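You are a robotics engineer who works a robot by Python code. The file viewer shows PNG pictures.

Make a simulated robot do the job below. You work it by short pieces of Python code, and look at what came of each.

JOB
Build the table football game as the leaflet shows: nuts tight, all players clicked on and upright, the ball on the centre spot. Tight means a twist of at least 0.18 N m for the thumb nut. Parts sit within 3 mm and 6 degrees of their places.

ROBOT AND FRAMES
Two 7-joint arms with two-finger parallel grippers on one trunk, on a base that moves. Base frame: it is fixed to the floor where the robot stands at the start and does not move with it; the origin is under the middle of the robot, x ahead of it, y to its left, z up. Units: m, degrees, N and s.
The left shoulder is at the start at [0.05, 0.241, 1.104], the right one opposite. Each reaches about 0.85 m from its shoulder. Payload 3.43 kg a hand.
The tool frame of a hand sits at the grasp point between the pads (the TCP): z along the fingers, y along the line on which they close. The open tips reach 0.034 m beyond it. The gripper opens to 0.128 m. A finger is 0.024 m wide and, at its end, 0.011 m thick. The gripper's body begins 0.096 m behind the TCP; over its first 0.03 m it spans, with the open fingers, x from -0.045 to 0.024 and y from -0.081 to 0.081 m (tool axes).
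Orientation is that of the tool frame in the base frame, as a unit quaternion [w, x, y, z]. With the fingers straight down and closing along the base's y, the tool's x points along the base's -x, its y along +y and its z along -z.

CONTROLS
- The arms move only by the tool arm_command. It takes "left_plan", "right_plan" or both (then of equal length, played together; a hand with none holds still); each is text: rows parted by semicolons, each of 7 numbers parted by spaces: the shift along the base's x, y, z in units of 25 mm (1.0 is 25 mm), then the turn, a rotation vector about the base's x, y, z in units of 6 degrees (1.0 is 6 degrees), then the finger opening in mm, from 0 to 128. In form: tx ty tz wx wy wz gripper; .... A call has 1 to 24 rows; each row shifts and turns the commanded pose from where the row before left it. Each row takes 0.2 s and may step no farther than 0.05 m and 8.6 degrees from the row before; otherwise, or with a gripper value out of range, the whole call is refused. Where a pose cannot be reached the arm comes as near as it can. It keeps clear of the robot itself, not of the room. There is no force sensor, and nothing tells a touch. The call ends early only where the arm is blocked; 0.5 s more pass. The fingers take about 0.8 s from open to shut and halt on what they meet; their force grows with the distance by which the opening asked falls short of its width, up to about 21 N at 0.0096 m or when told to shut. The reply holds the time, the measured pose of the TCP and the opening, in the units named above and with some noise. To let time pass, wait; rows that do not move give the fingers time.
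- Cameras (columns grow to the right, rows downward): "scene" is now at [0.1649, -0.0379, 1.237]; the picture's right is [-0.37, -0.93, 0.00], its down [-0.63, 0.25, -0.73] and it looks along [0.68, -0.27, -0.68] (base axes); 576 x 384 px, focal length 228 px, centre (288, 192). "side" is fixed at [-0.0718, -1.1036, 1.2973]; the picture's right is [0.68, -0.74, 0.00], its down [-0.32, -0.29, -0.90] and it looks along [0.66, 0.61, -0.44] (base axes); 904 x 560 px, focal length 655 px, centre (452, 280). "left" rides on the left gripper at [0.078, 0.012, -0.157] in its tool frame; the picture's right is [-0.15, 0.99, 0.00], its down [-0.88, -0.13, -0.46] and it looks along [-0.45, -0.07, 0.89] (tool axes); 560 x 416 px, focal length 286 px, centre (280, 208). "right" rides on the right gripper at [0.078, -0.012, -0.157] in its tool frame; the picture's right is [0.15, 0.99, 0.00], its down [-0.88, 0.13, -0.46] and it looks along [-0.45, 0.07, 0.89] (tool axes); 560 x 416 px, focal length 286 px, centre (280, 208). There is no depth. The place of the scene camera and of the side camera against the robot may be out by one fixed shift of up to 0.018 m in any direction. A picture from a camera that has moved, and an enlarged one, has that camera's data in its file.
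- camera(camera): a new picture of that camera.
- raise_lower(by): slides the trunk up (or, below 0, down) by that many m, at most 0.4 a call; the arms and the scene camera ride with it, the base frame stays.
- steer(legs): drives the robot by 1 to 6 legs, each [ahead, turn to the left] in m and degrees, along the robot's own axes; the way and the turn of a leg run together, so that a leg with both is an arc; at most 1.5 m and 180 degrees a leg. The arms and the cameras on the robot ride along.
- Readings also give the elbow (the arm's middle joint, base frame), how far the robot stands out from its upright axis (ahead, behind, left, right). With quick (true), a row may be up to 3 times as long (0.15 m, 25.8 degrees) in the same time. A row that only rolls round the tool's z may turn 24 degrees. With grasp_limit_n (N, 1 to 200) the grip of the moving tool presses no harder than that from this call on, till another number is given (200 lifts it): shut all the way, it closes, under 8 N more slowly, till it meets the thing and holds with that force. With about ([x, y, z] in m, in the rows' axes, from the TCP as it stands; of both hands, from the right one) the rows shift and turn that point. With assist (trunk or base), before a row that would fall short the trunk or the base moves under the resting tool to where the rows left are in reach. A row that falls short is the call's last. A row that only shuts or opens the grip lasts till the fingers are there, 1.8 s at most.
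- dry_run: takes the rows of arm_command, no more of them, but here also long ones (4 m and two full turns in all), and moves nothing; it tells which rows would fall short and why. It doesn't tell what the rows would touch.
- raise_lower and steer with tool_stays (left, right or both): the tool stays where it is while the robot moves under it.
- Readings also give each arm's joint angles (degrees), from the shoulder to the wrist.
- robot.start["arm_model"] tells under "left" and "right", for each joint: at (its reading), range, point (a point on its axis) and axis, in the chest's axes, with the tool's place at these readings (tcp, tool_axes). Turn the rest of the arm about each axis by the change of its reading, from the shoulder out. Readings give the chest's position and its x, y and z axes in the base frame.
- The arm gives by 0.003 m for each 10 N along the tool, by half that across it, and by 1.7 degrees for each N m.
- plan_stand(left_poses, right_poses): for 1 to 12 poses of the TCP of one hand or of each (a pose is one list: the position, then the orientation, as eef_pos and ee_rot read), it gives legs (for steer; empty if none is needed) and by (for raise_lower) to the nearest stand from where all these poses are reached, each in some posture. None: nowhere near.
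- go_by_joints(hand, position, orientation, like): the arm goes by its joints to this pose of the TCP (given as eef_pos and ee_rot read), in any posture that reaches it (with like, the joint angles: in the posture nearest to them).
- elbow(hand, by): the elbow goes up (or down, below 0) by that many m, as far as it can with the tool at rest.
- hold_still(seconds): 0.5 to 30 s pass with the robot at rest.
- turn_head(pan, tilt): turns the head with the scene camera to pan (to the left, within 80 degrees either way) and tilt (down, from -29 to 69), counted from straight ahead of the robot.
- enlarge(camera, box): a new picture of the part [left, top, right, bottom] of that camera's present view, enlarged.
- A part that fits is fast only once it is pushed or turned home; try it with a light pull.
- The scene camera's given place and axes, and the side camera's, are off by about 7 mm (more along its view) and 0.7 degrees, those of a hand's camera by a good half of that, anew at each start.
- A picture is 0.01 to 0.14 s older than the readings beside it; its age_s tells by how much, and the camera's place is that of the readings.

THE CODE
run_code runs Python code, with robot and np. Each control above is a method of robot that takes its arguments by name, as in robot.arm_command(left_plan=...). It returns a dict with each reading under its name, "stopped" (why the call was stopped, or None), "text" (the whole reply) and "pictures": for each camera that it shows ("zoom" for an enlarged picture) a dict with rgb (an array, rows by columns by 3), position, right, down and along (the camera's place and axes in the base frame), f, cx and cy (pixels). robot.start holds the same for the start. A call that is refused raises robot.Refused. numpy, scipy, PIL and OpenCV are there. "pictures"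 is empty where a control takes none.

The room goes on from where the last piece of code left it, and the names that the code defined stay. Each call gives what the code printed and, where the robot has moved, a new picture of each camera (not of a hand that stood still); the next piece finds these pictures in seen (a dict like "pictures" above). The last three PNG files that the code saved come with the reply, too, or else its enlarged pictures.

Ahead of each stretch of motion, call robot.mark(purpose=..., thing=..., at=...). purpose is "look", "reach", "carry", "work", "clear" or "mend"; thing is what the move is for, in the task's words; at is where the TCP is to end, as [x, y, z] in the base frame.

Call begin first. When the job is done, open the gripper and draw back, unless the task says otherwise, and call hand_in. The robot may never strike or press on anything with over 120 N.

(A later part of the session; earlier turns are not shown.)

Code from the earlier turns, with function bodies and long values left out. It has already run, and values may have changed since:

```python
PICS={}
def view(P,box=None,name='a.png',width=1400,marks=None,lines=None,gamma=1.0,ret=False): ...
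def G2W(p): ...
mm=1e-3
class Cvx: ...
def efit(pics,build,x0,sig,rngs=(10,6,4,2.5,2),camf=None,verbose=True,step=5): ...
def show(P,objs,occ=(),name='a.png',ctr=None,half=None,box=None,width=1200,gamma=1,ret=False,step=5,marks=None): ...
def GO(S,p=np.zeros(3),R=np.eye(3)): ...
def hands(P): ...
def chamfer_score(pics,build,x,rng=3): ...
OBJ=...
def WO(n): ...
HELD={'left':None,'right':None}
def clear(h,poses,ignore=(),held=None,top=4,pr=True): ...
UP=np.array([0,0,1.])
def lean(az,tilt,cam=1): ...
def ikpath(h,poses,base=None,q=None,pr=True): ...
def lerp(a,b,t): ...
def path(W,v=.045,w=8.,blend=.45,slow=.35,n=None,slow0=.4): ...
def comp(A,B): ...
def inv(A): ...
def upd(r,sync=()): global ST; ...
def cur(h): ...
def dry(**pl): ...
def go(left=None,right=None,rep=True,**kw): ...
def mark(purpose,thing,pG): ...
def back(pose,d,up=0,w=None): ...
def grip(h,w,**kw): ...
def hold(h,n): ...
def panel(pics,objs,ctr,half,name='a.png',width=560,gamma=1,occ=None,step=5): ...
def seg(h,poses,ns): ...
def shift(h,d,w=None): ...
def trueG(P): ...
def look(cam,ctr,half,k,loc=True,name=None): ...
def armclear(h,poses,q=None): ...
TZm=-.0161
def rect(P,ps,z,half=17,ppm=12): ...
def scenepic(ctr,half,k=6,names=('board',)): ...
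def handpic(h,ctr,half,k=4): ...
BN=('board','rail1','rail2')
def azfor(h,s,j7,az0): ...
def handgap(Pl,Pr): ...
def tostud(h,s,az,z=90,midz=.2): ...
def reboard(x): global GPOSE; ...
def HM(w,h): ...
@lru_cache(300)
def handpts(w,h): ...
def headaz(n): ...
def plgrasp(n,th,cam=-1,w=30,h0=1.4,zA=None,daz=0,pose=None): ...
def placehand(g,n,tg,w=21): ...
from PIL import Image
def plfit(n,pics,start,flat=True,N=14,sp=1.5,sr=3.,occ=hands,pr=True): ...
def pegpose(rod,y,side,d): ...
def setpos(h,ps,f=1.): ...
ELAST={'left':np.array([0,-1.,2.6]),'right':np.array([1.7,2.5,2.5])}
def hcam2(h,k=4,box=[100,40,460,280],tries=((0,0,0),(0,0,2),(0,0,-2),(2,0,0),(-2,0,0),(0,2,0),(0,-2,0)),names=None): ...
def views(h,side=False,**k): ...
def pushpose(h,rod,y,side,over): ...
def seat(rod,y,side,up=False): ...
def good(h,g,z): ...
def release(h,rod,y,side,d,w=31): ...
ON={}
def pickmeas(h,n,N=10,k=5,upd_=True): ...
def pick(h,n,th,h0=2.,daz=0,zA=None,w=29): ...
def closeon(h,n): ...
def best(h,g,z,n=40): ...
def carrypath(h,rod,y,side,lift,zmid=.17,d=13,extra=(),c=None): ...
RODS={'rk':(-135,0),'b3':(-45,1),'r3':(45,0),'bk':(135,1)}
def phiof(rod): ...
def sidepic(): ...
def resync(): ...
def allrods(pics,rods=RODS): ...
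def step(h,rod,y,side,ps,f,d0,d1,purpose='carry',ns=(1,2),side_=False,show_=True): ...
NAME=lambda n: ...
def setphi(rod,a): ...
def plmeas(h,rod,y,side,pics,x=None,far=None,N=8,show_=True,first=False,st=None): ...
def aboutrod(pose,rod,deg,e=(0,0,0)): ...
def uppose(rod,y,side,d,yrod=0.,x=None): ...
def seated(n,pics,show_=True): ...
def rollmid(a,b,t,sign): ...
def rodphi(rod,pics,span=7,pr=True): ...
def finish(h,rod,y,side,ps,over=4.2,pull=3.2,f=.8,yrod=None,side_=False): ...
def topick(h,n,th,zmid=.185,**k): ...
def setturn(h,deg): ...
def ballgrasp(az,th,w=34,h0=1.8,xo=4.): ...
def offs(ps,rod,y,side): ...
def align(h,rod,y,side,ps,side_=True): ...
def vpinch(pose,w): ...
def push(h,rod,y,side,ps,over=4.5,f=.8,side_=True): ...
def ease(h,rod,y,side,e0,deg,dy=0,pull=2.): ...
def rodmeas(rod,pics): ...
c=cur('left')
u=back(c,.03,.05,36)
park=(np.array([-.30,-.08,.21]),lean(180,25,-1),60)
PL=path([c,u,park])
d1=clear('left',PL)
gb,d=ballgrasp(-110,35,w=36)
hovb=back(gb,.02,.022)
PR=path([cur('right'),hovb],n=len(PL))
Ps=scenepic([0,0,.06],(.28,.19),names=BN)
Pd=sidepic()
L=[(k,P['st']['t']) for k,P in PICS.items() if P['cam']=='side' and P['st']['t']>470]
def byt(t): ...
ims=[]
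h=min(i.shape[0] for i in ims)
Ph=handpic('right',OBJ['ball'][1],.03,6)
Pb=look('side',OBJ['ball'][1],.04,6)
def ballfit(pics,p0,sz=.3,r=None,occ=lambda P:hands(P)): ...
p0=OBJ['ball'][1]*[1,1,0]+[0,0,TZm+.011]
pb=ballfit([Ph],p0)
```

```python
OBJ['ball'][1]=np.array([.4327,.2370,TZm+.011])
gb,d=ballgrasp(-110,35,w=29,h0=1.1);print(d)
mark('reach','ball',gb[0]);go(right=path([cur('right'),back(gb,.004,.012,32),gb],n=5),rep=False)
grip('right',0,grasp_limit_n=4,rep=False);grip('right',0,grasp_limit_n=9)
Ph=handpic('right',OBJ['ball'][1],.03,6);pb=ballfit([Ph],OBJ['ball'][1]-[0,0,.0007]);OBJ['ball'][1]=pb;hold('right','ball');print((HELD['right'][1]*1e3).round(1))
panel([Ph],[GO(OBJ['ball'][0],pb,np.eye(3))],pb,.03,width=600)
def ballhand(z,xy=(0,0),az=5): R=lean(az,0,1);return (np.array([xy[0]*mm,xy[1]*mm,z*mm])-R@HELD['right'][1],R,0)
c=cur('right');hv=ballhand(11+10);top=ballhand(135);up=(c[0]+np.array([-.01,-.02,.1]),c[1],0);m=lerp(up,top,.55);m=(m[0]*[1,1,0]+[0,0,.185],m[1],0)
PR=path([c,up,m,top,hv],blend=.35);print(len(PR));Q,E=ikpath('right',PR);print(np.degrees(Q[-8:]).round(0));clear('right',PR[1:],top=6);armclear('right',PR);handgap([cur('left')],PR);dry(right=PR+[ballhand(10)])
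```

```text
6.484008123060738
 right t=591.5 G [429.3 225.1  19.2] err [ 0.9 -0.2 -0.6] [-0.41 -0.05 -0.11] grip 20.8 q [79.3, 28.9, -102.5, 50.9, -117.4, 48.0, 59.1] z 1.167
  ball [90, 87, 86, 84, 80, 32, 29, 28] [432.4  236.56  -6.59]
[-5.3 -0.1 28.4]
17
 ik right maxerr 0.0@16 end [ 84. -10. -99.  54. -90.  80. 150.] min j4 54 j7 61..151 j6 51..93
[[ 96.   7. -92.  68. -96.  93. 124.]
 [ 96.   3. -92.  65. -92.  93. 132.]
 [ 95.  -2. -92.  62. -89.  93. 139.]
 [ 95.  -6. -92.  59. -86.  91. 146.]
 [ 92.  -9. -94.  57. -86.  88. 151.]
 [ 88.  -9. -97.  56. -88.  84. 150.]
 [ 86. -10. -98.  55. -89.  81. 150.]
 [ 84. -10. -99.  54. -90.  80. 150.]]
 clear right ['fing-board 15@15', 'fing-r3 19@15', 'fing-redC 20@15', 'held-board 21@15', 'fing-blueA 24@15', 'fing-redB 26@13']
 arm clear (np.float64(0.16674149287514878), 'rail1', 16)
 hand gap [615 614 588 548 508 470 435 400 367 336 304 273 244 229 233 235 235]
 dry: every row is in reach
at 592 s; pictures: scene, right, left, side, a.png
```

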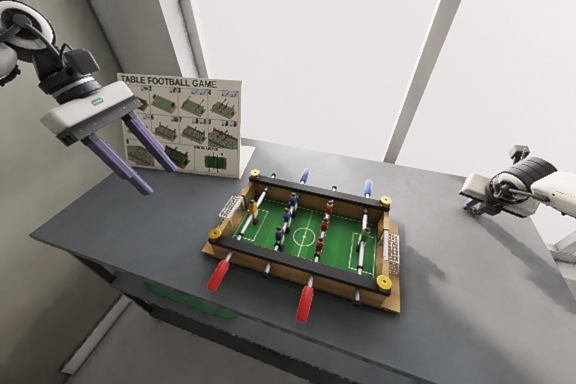

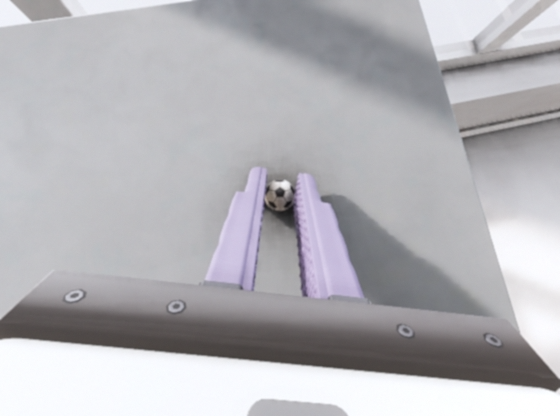

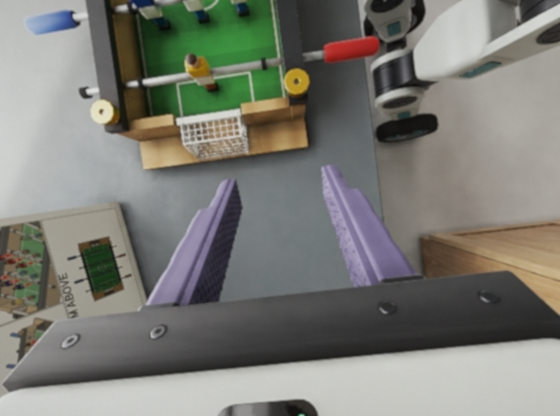

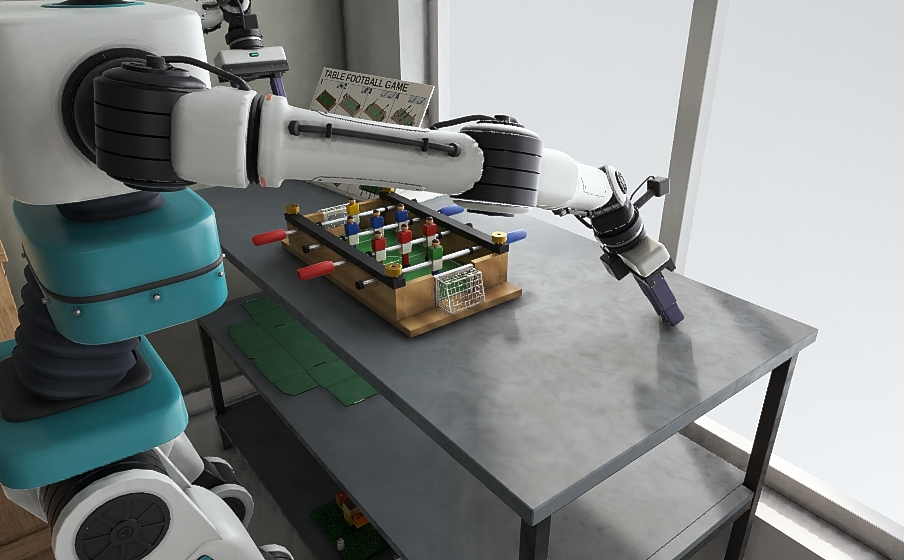

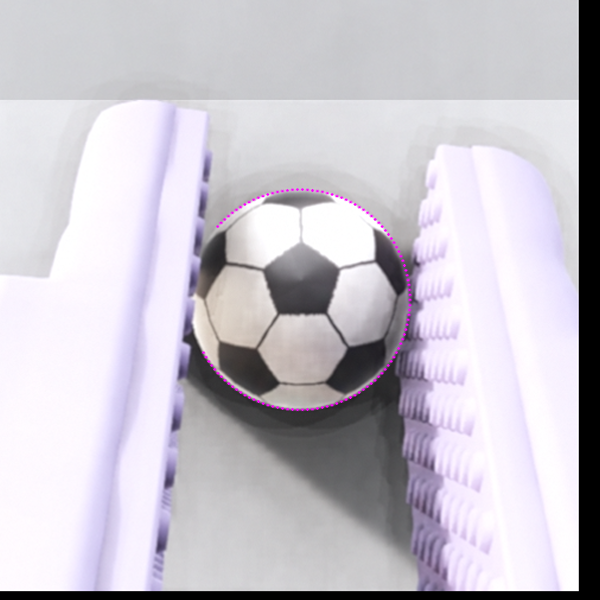

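```python
OBJ['ball'][0]=[Cvx([[0,0,0]],.0105)]
pb=ballfit([Ph],pb*[1,1,0]+[0,0,TZm+.0105]);OBJ['ball'][1]=pb;hold('right','ball');print((HELD['right'][1]*1e3).round(1))
hv=ballhand(10.5+9);top=ballhand(135);PR=path([c,up,m,top,hv],blend=.35);assert clear('right',PR[1:])>.01
mark('carry','ball to the centre spot',hv[0]);go(right=PR)
ELAST['right']=np.array([1.5,0,1.5])
pics=views('right',side=True,box=[60,0,500,280]);t=trueG(pics[1]);print('true-cmd',ELAST['right'].round(1));st=comp(t,HELD['right'][1:])[0];print((st*1e3).round(2))
oc=lambda P:hands(P)+[WO(m) for m in list(ON)+list(RODS)+['rail1','rail2','nut1','board']]
pb=ballfit(pics,st,sz=1.5,occ=oc)
panel(pics,[GO(OBJ['ball'][0],pb,np.eye(3))],np.array([0,0,.012]),.04,width=620,occ=oc)
```

```text
ball [7, 7, 7, 7, 6, 6, 6, 6] [432.89 234.79  -5.6 ]
[-5.9  0.9 26.8]
 clear right ['fing-board 12@15', 'fing-r3 19@15', 'fing-redC 19@15', 'held-board 20@15']
 right t=595.4 G [ 7.1  0.1 46.6] err [ 1.3 -1.4  0.3] [-0.34  0.12 -0.21] grip 20.8 q [80.5, -9.9, -93.8, 53.1, -95.8, 82.8, 148.7] z 1.171
 locate scene [-5.77 -0.18  0.62] [0.023 0.058 0.05 ] [2107, 2109, 2108]
 locate right [ 1.37 -0.94 -0.5 ] [ 0.157  0.123 -0.036] [632, 629, 682, 680, 630, 683, 633]
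 locate side [-0.31 -0.81  0.31] [ 0.004  0.008 -0.004] [2180]
true-cmd [ 1.5 -0.4  1. ]
[ 1.38 -0.63 20.52]
  ball [7, 7, 6, 6, 6, 6, 6, 6] [ 4.78  4.66 19.34]
at 595 s; pictures: scene, right, side, a.png
```

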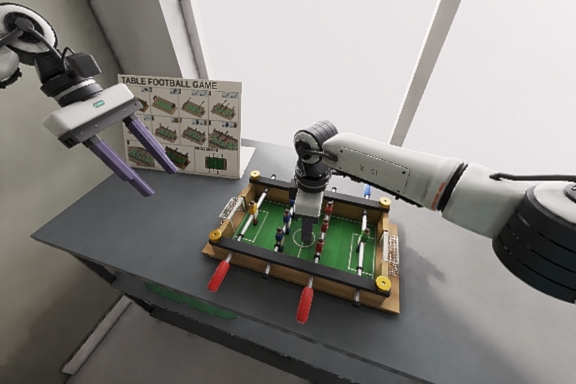

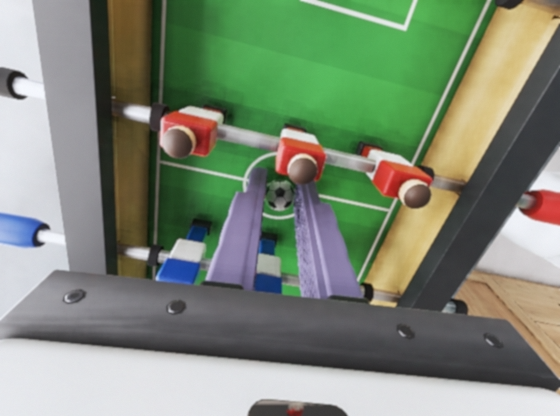

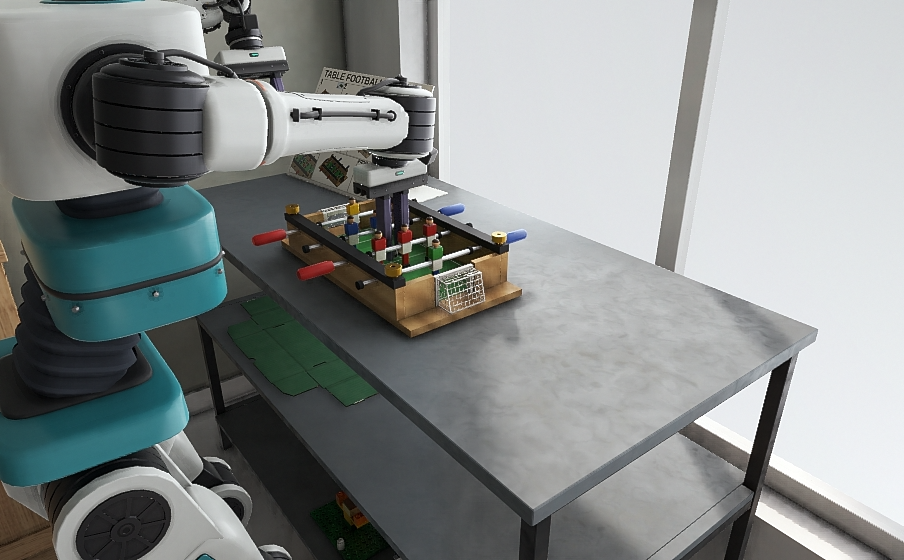

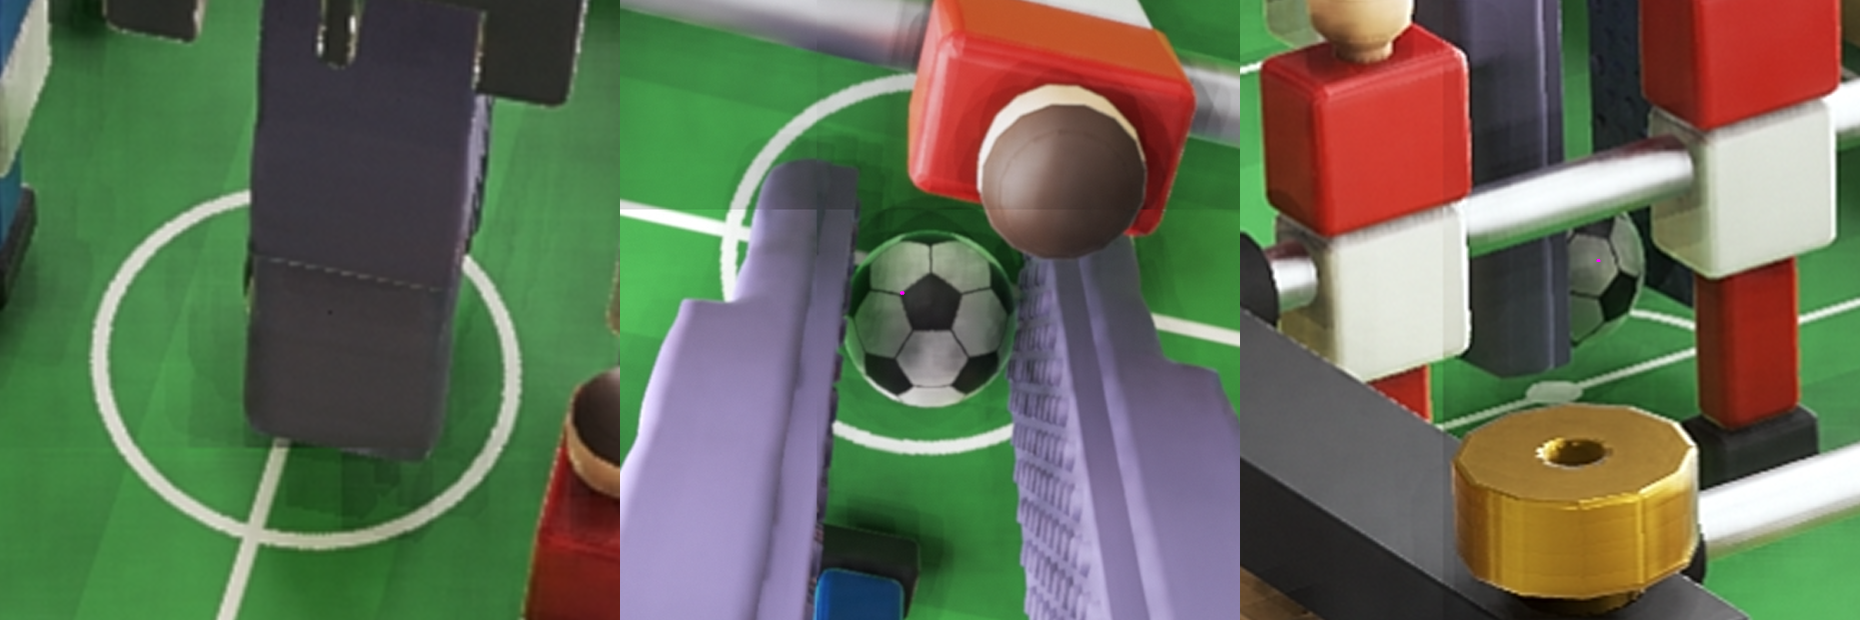

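```python
for r in(10.5,11.):
    OBJ['ball'][0]=[Cvx([[0,0,0]],r)];pb=ballfit(pics[1:],np.array([.002,.0003,.0195]),sz=1.5,occ=oc)
OBJ['ball'][0]=[Cvx([[0,0,0]],10.8)];pb=ballfit(pics[1:],np.array([.002,.0003,.0195]),sz=1.5,occ=oc)
circ=[(np.array([[.0245*np.cos(a),.0245*np.sin(a),0] for a in np.linspace(0,6.283,60)]))]
panel(pics,[GO(OBJ['ball'][0],pb,np.eye(3))],np.array([0,0,.012]),.03,width=620,occ=oc)
print((comp(inv(t),(pb,np.eye(3)))[0]*1e3).round(1))
for P in pics[2:]: Image.fromarray(rect(P,(np.zeros(3),np.eye(3)),0,half=30,ppm=10)).save('b.png')
```

```text
ball [58, 57, 56, 52, 52, 52, 51, 28] [ 2.15  0.53 19.44]
  ball [77, 77, 76, 76, 76, 72, 61, 28] [ 2.41  0.59 19.99]
  ball [61, 60, 60, 60, 59, 55, 46, 33] [ 2.2   0.54 18.76]
[-5.  -0.2 28.5]
at 595 s; pictures: a.png, b.png
```

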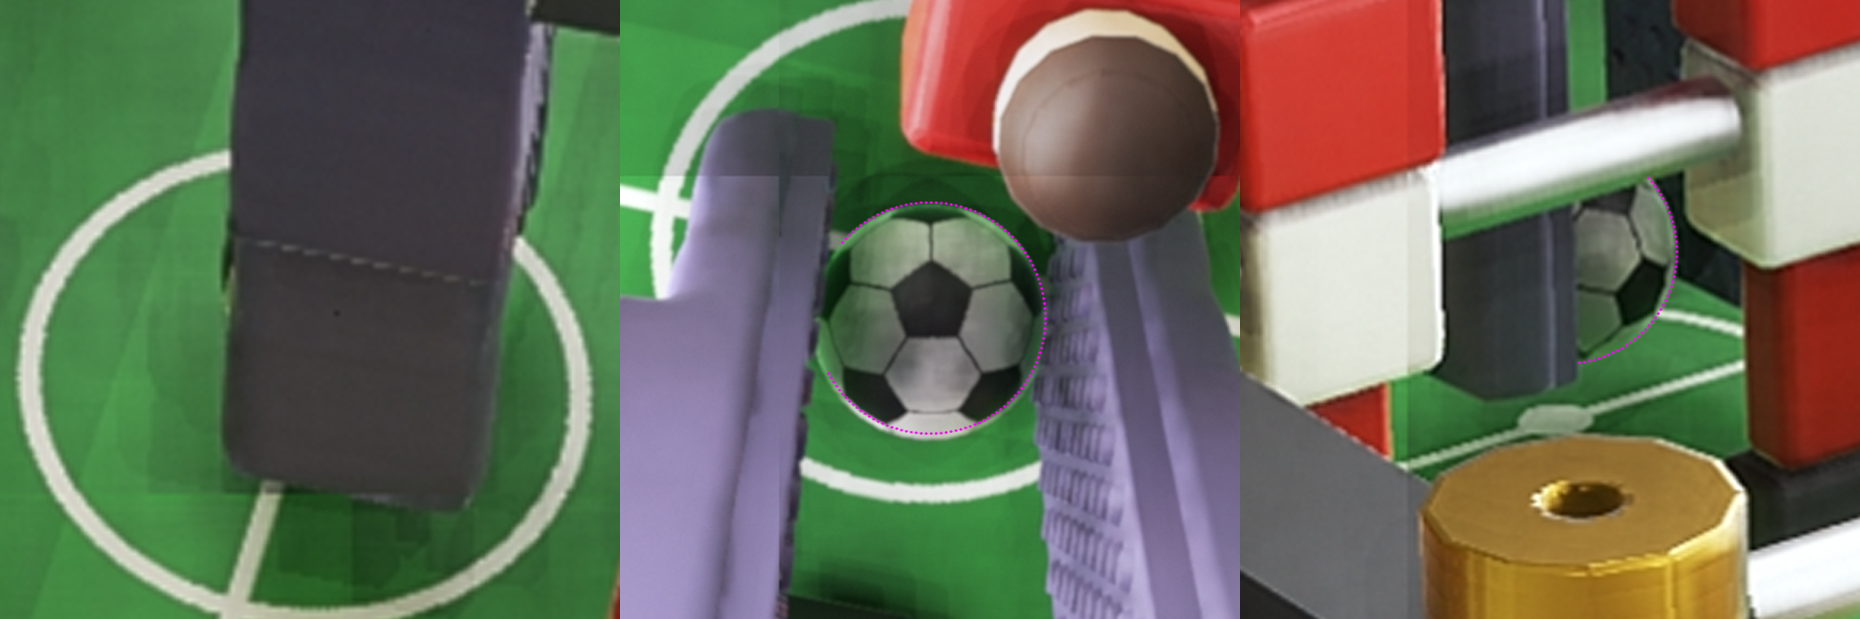

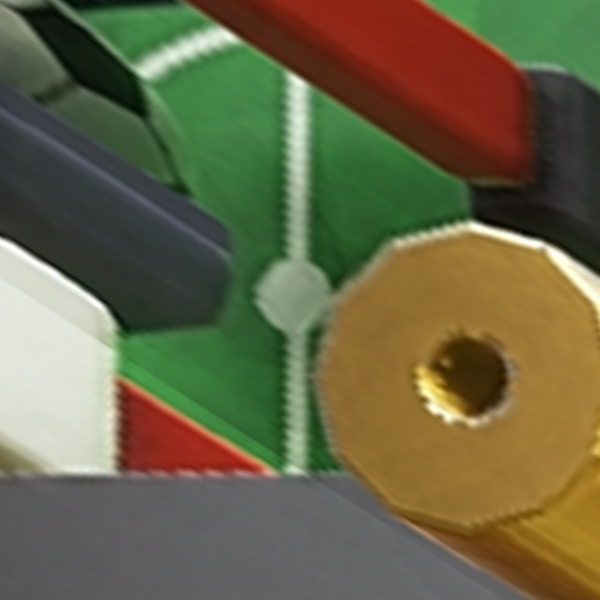

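```python
OBJ['ball'][0]=[Cvx([[0,0,0]],11.)]
a=shift('right',[-2.,-.5,-5]);b=shift('right',[-2.,-.5,-8.8])
mark('carry','ball onto the centre spot',b[0]);go(right=seg('right',[a,b],[2,3]))
pics=views('right',side=True,box=[60,0,500,280]);print(ELAST['right'].round(1))
pb=ballfit(pics[1:],np.array([0,0,.011]),sz=1.,occ=oc)
panel(pics[1:],[GO(OBJ['ball'][0],pb,np.eye(3))],np.array([0,0,.01]),.03,width=700,occ=oc)
```

```text
right t=596.7 G [ 5.5  2.  38.9] err [1.6 1.1 1.4] [-0.57  0.01 -0.21] grip 20.8 q [79.7, -10.9, -94.2, 51.4, -96.1, 82.1, 148.1] z 1.171
 locate scene [-5.88 -0.3   0.63] [0.027 0.053 0.048] [2112, 2112, 2111]
 locate right [ 0.87 -3.28  0.62] [0.167 0.052 0.077] [639, 637, 637, 637, 636, 639, 639]
 locate side [-0.3  -0.76  0.35] [ 0.002  0.009 -0.006] [2146]
[0.9 0.1 2.1]
  ball [92, 92, 92, 92, 92, 92, 45, 38] [-0.6   0.6  11.44]
at 597 s; pictures: scene, right, side, a.png
```

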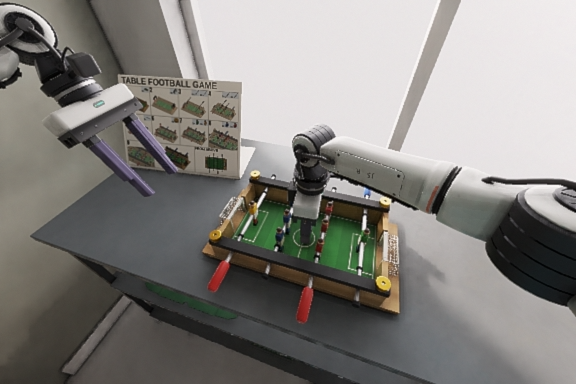

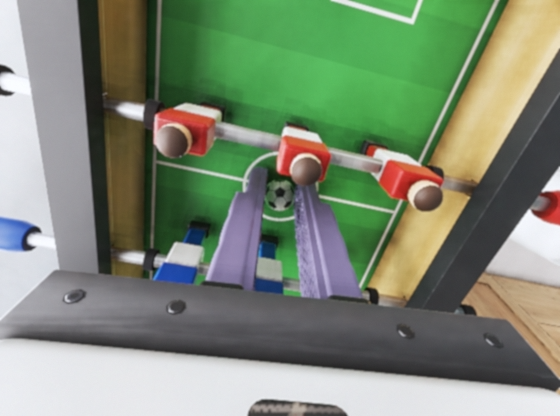

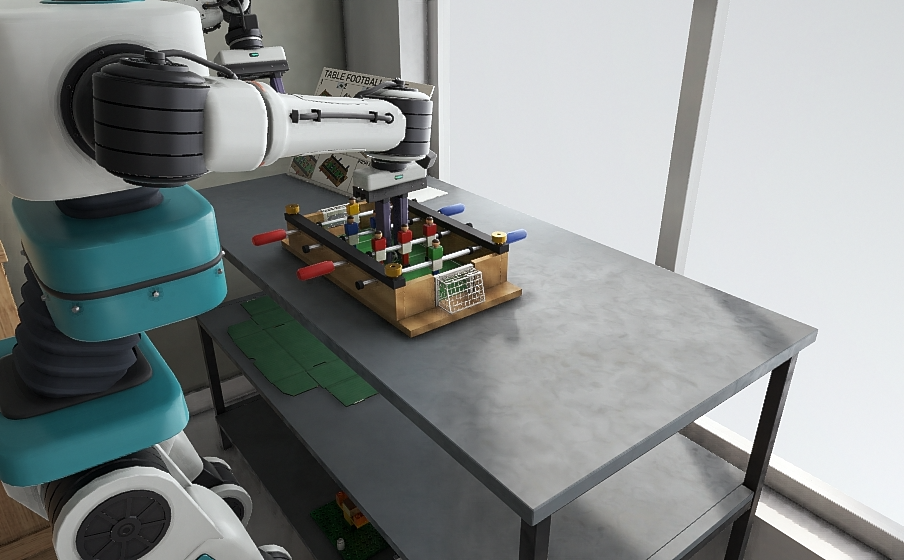

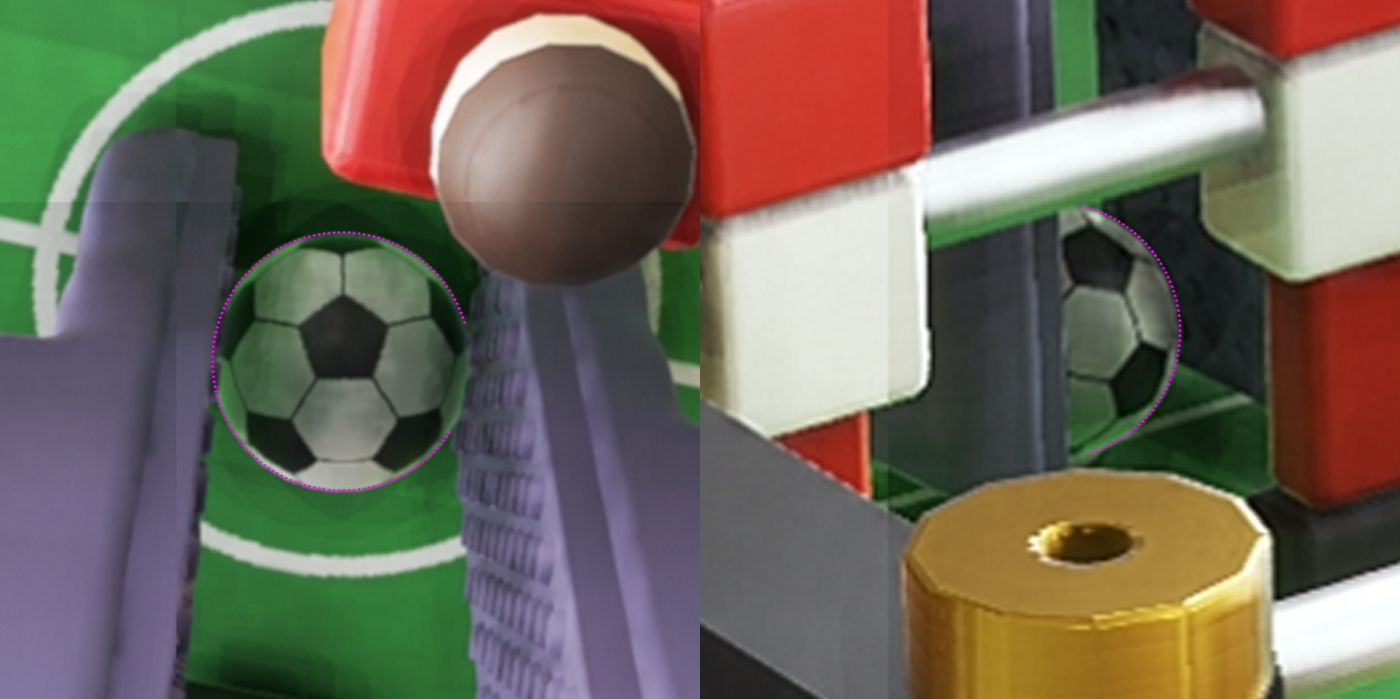

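```python
b=shift('right',[.3,-.3,-.5])
mark('clear','ball',b[0]);go(right=[b,b],rep=False,grasp_limit_n=2)
go(right=[(b[0],b[1],w) for w in(20,23,26,29)]+[(b[0],b[1],29)]*2)
HELD['right']=None;OBJ['ball'][1]=np.array([0,0,.011])
pics=views('right',side=True,box=[60,0,500,280])
pb=ballfit(pics[1:],np.array([0,0,.011]),sz=.3,occ=oc)
panel(pics[1:],[GO(OBJ['ball'][0],pb,np.eye(3))],np.array([0,0,.01]),.03,width=700,occ=oc)
```

```text
right t=599.3 G [ 4.5  1.1 37.7] err [0.4 0.5 0.7] [-0.41  0.03 -0.21] grip 29.2 q [79.6, -10.8, -94.3, 51.6, -96.2, 82.0, 148.3] z 1.171
 locate scene [-5.94 -0.29  0.66] [0.027 0.058 0.048] [2104, 2105, 2104]
 locate right [ 0.28 -1.07  0.56] [0.127 0.085 0.082] [616, 625, 617, 450, 616, 620, 621]
 locate side [-0.3  -0.74  0.36] [ 0.001  0.01  -0.007] [2149]
  ball [109, 109, 108, 108, 108, 107, 105, 44] [ 0.03  0.03 10.42]
at 599 s; pictures: scene, right, side, a.png
```

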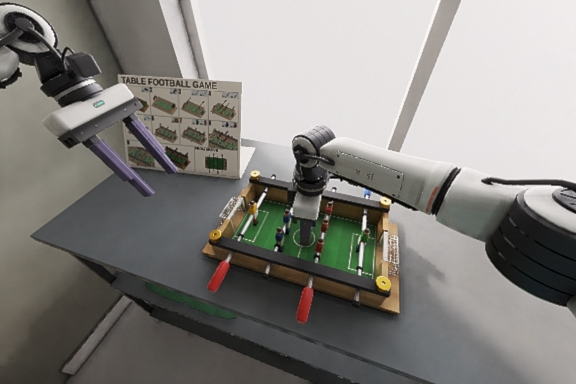

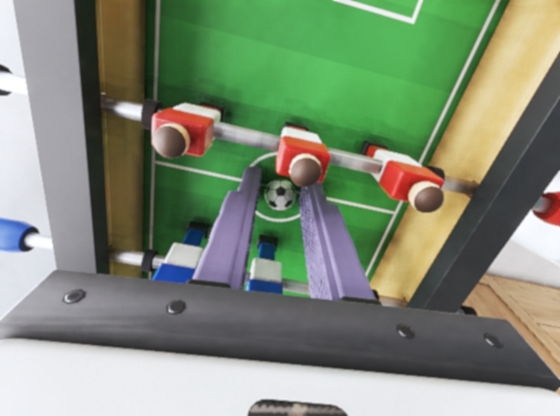

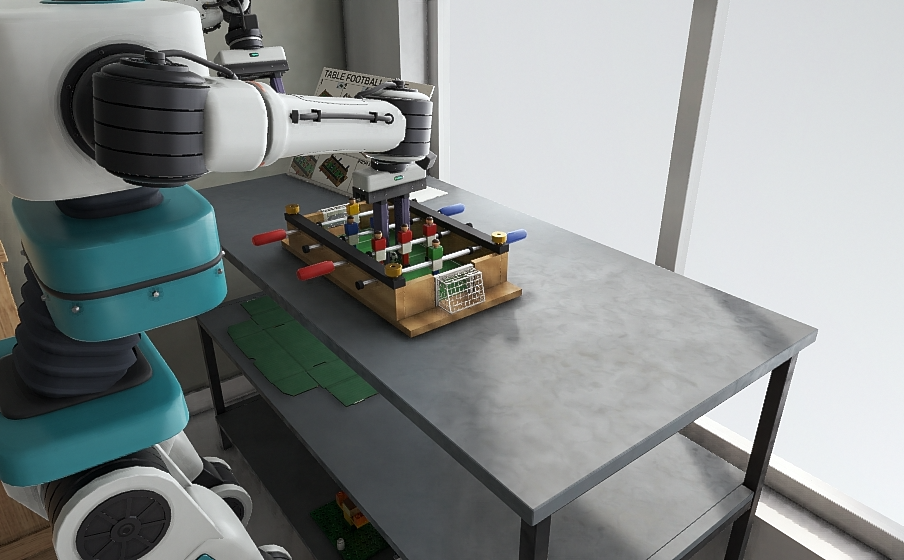

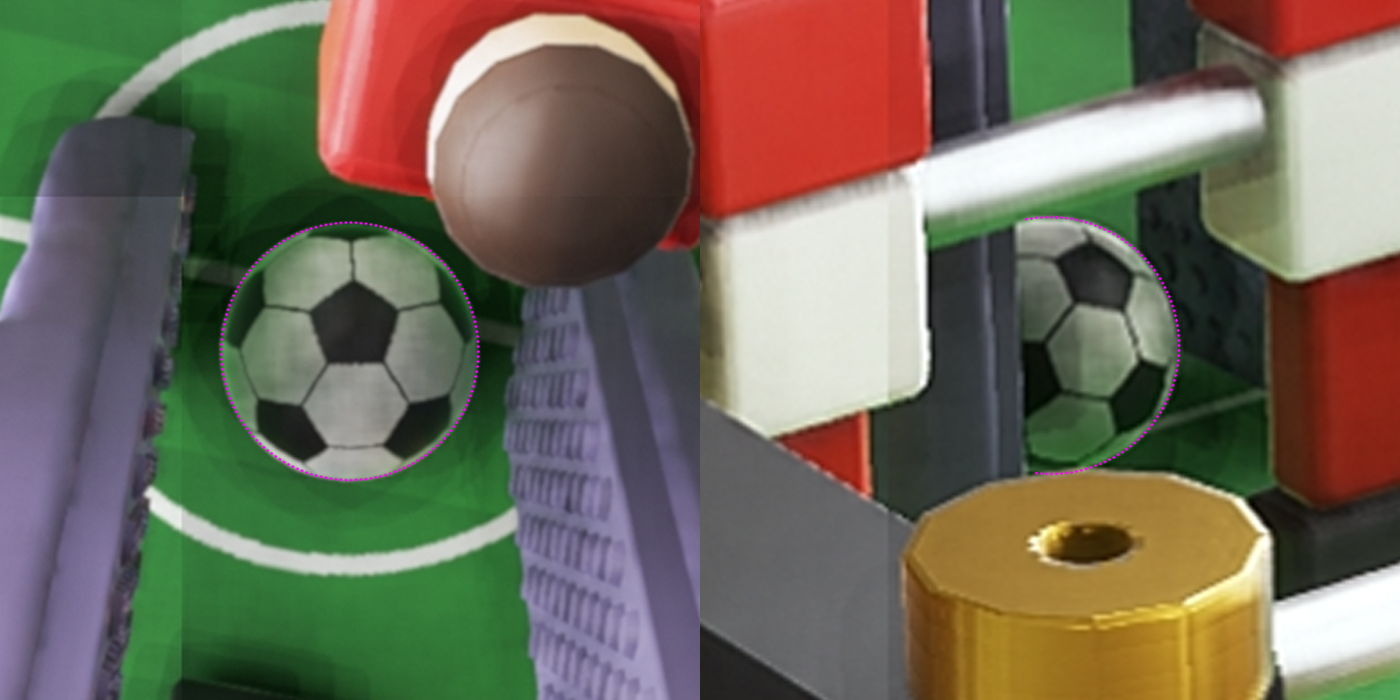

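```python
c=cur('right');a=(c[0]+UP*.02,c[1],34);b=(c[0]+UP*.14,c[1],40);park=(np.array([.30,-.12,.22]),lean(20,10,1),100)
PR=path([c,a,b,park],blend=.3);cl=cur('left');PL=[(cl[0],cl[1],100)]
ikpath('right',PR);d1=clear('right',PR,ignore=('ball',),top=5);armclear('right',PR);assert d1>.004 and dry(right=PR)
mark('clear','ball',park[0]);go(right=PR,left=PL,grasp_limit_n=200)
r=robot.hold_still(seconds=3);upd(r)
Ps=scenepic([0,0,.06],(.28,.19),names=BN);Pd=sidepic()
pb=ballfit([Ps,Pd],np.array([0,0,.0105]),sz=.3,occ=oc)
for rod in RODS: rodmeas(rod,[Ps,Pd])
resync()
for n in ON:
    rod,y,side=ON[n];s=seat(rod,y,side)
    q=plfit(n,[Ps,Pd],s,flat=False,N=8,sr=2,sp=1.,pr=False,occ=lambda P:hands(P)+[WO(m) for m in ON if m!=n]+[WO('rail1'),WO('rail2')])
    print(n,'vs seat',offs(q,rod,y,side).round(2),'abs',((q[0]+q[1][:,2]*.01)*1e3-[RODS[rod][0],y,66.7]).round(1),'lean',np.degrees(q[1][:2,2]).round(1))
show(Ps,[],[],name='a.png',ctr=G2W([0,0,.03]),half=(.27,.19),width=1500)
show(Pd,[],[],name='b.png',ctr=G2W([0,0,.04]),half=(.25,.14),width=1600)
PLf=look('scene',[-.48,.17,.11],(.26,.16),6,loc=False);view(PLf,name='c.png',width=1500)
```

```text
ik right maxerr 0.0@0 end [102.  58. -90. 118. -71.  90. 131.] min j4 54 j7 131..153 j6 84..91
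 clear right ['fing-r3 19@0', 'fing-redA 20@0', 'fing-redC 20@0', 'fing-redB 24@0', 'fing-b3 25@0']
 arm clear (np.float64(0.18066361466555114), 'rail1', 0)
 dry: every row is in reach
 left t=602.2 G [-300.8  -80.6  212.4] err [-0.8 -0.6  2.4] [-0.24  0.14  0.2 ] grip 99.9 q [80.9, 80.2, -70.2, 93.4, -66.5, 94.6, -73.5] z 1.171
 right t=602.2 G [ 299.8 -118.7  221.6] err [-0.2  1.3  1.6] [-0.55  0.03 -0.13] grip 99.7 q [89.3, 56.3, -73.5, 117.6, -75.1, 97.7, 133.6] z 1.171
 locate scene [-5.96 -0.29  0.69] [0.029 0.057 0.047] [2368, 2369, 2369]
 locate side [-0.34 -0.82  0.33] [ 0.004  0.008 -0.005] [2228]
  ball [70, 69, 69, 69, 68, 67, 65, 39] [-0.06  0.01 10.39]
 rod rk dx,y,dz,phi [ 0.21  0.08 -0.18 88.23] [(611, 88), (611, 88)]
  phi [88.2] -> 88.2
 rod b3 dx,y,dz,phi [-0.15  0.24 -0.21 89.93] [(468, 90), (468, 90)]
  phi [89.9] -> 89.9
 rod r3 dx,y,dz,phi [ 0.39  0.47 -0.1  89.67] [(520, 90), (519, 90)]
  phi [92.7] -> 89.7
 rod bk dx,y,dz,phi [ 0.38  1.2  -0.15 90.41] [(596, 90), (595, 90)]
  phi [90.4] -> 90.4
green vs seat [ 0.24 -0.11 -0.2 ] abs [ 1.   1.  -0.4] lean [ 1.7 -0.3]
yellow vs seat [-0.54  0.39 -0.38] abs [-0.1  0.6 -0.5] lean [0.2 0.4]
redB vs seat [ 0.54  0.04 -0.19] abs [ 0.9  0.7 -0.3] lean [-0.7  1.1]
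blueC vs seat [-0.4  -0.26 -0.54] abs [-0.9  0.3 -0.8] lean [-2.2  1.9]
redC vs seat [ 0.57  0.07 -0.21] abs [ 0.9  0.4 -0.3] lean [-0.7 -0.7]
redA vs seat [ 0.5  -0.1  -0.13] abs [ 1.   0.4 -0.2] lean [ 0.5 -0.1]
blueA vs seat [-0.16 -0.15 -0.08] abs [-0.5 -0.  -0.3] lean [-0.9 -0.7]
blueB vs seat [-0.28 -0.27 -0.16] abs [-0.5 -0.  -0.4] lean [-0.7 -0.1]
at 605 s; pictures: scene, right, left, side, a.png, b.png, c.png
```

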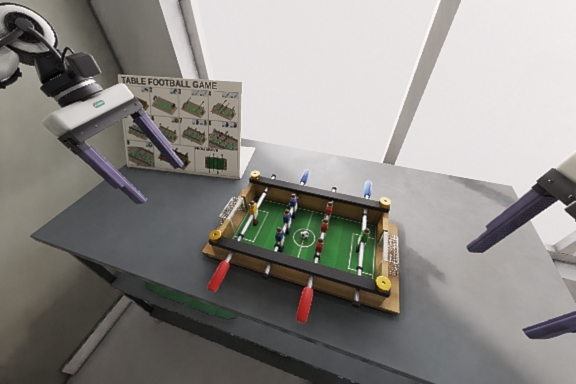

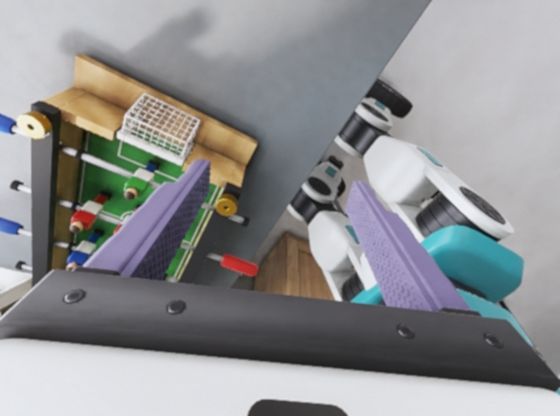

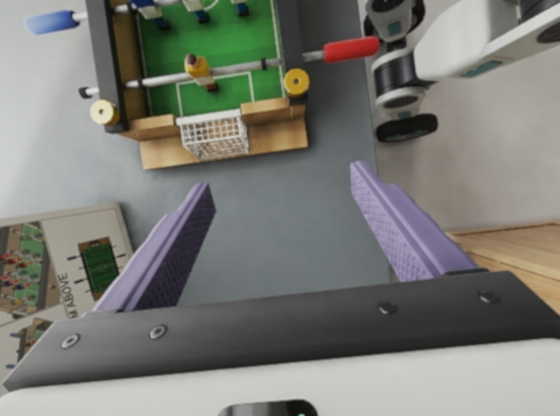

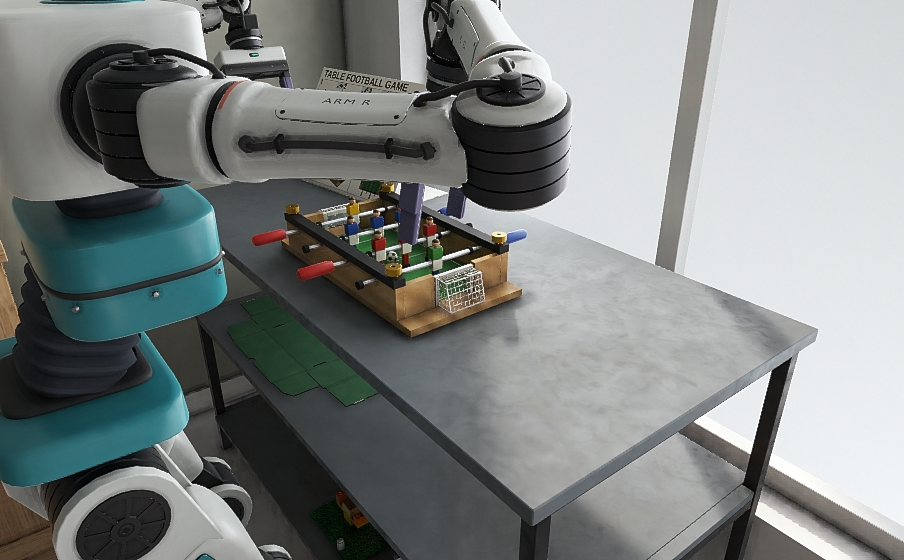

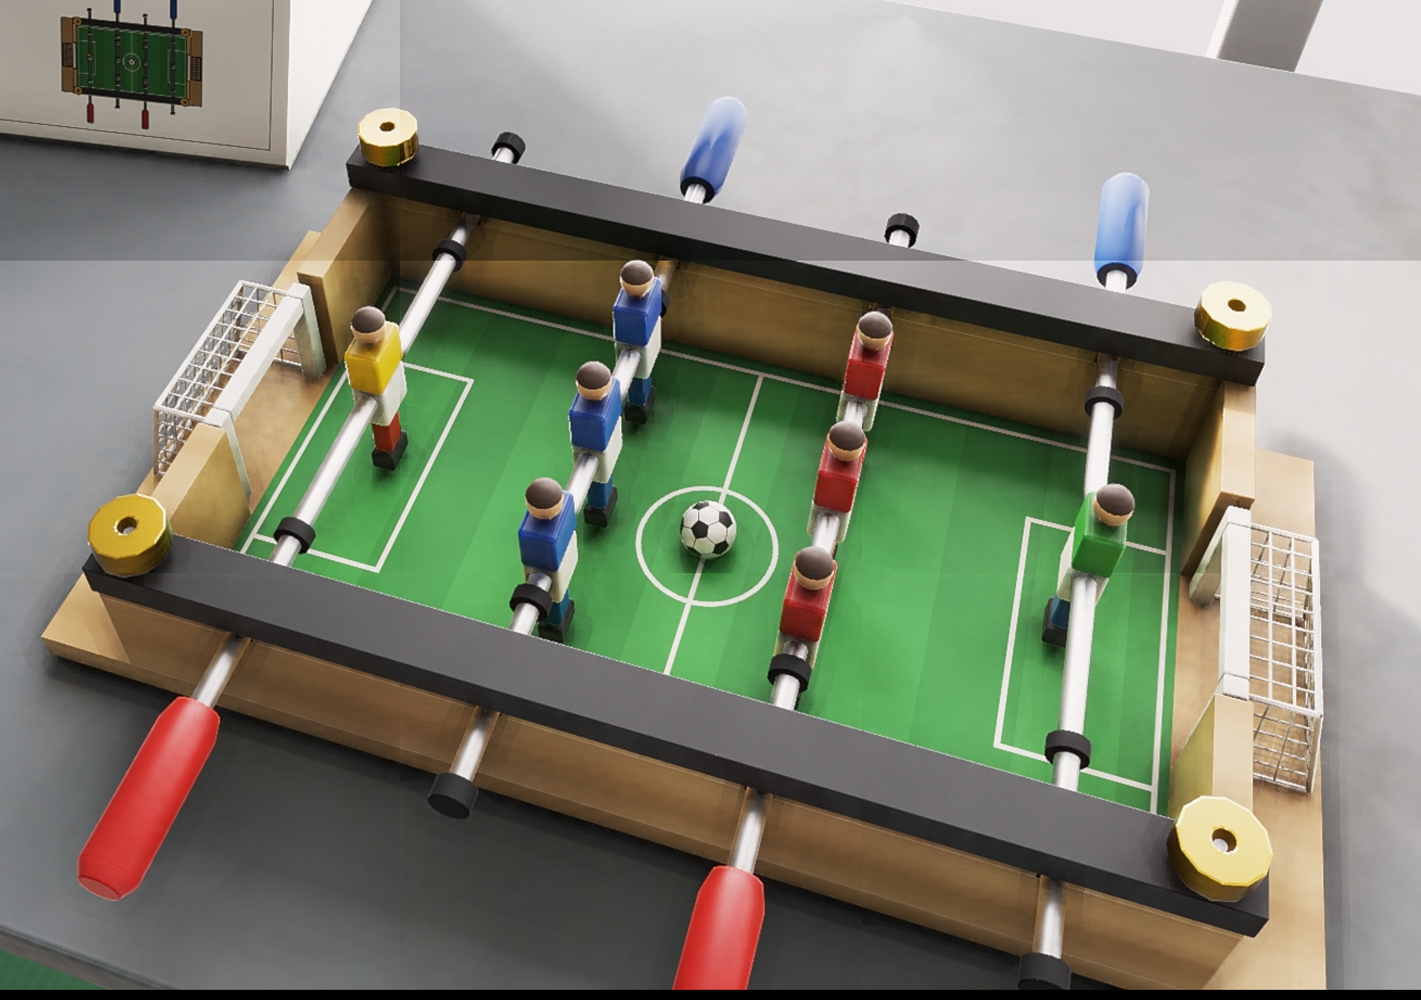

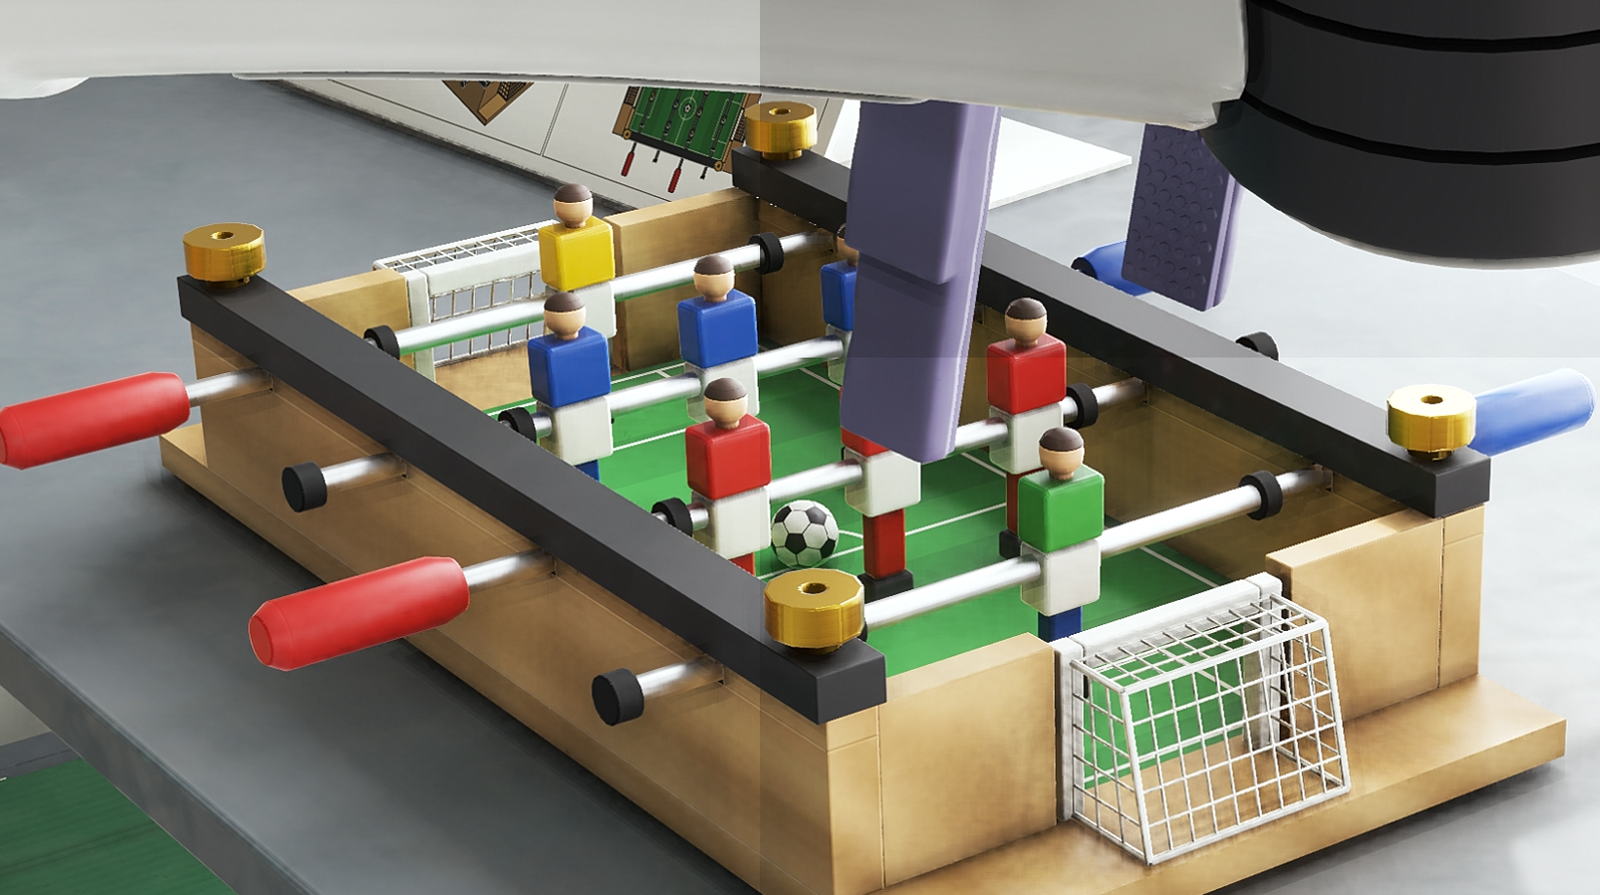

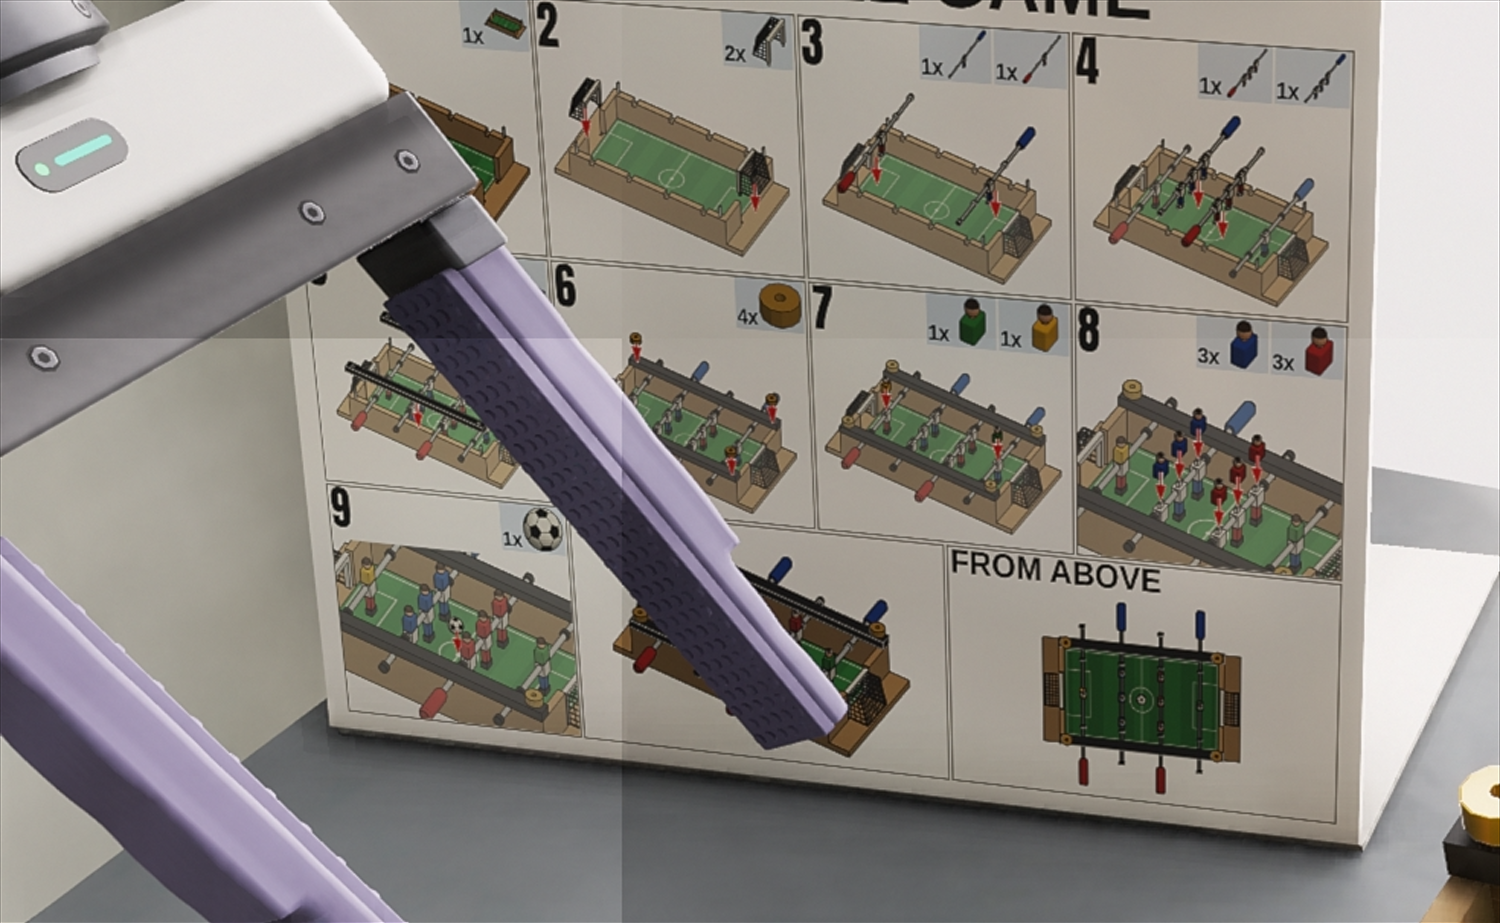

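```python
from PIL import Image
r1 = robot.camera(camera="scene")
r2 = robot.camera(camera="side")
Image.fromarray(np.asarray(r1["pictures"]["scene"]["rgb"]).astype(np.uint8)).resize((1152,768), Image.LANCZOS).save("final_scene.png")
Image.fromarray(np.asarray(r2["pictures"]["side"]["rgb"]).astype(np.uint8)).save("final_side.png")
print(r2["text"][:1500])
```

```text
taken
at 605 s; pictures: final_scene.png, final_side.png
```

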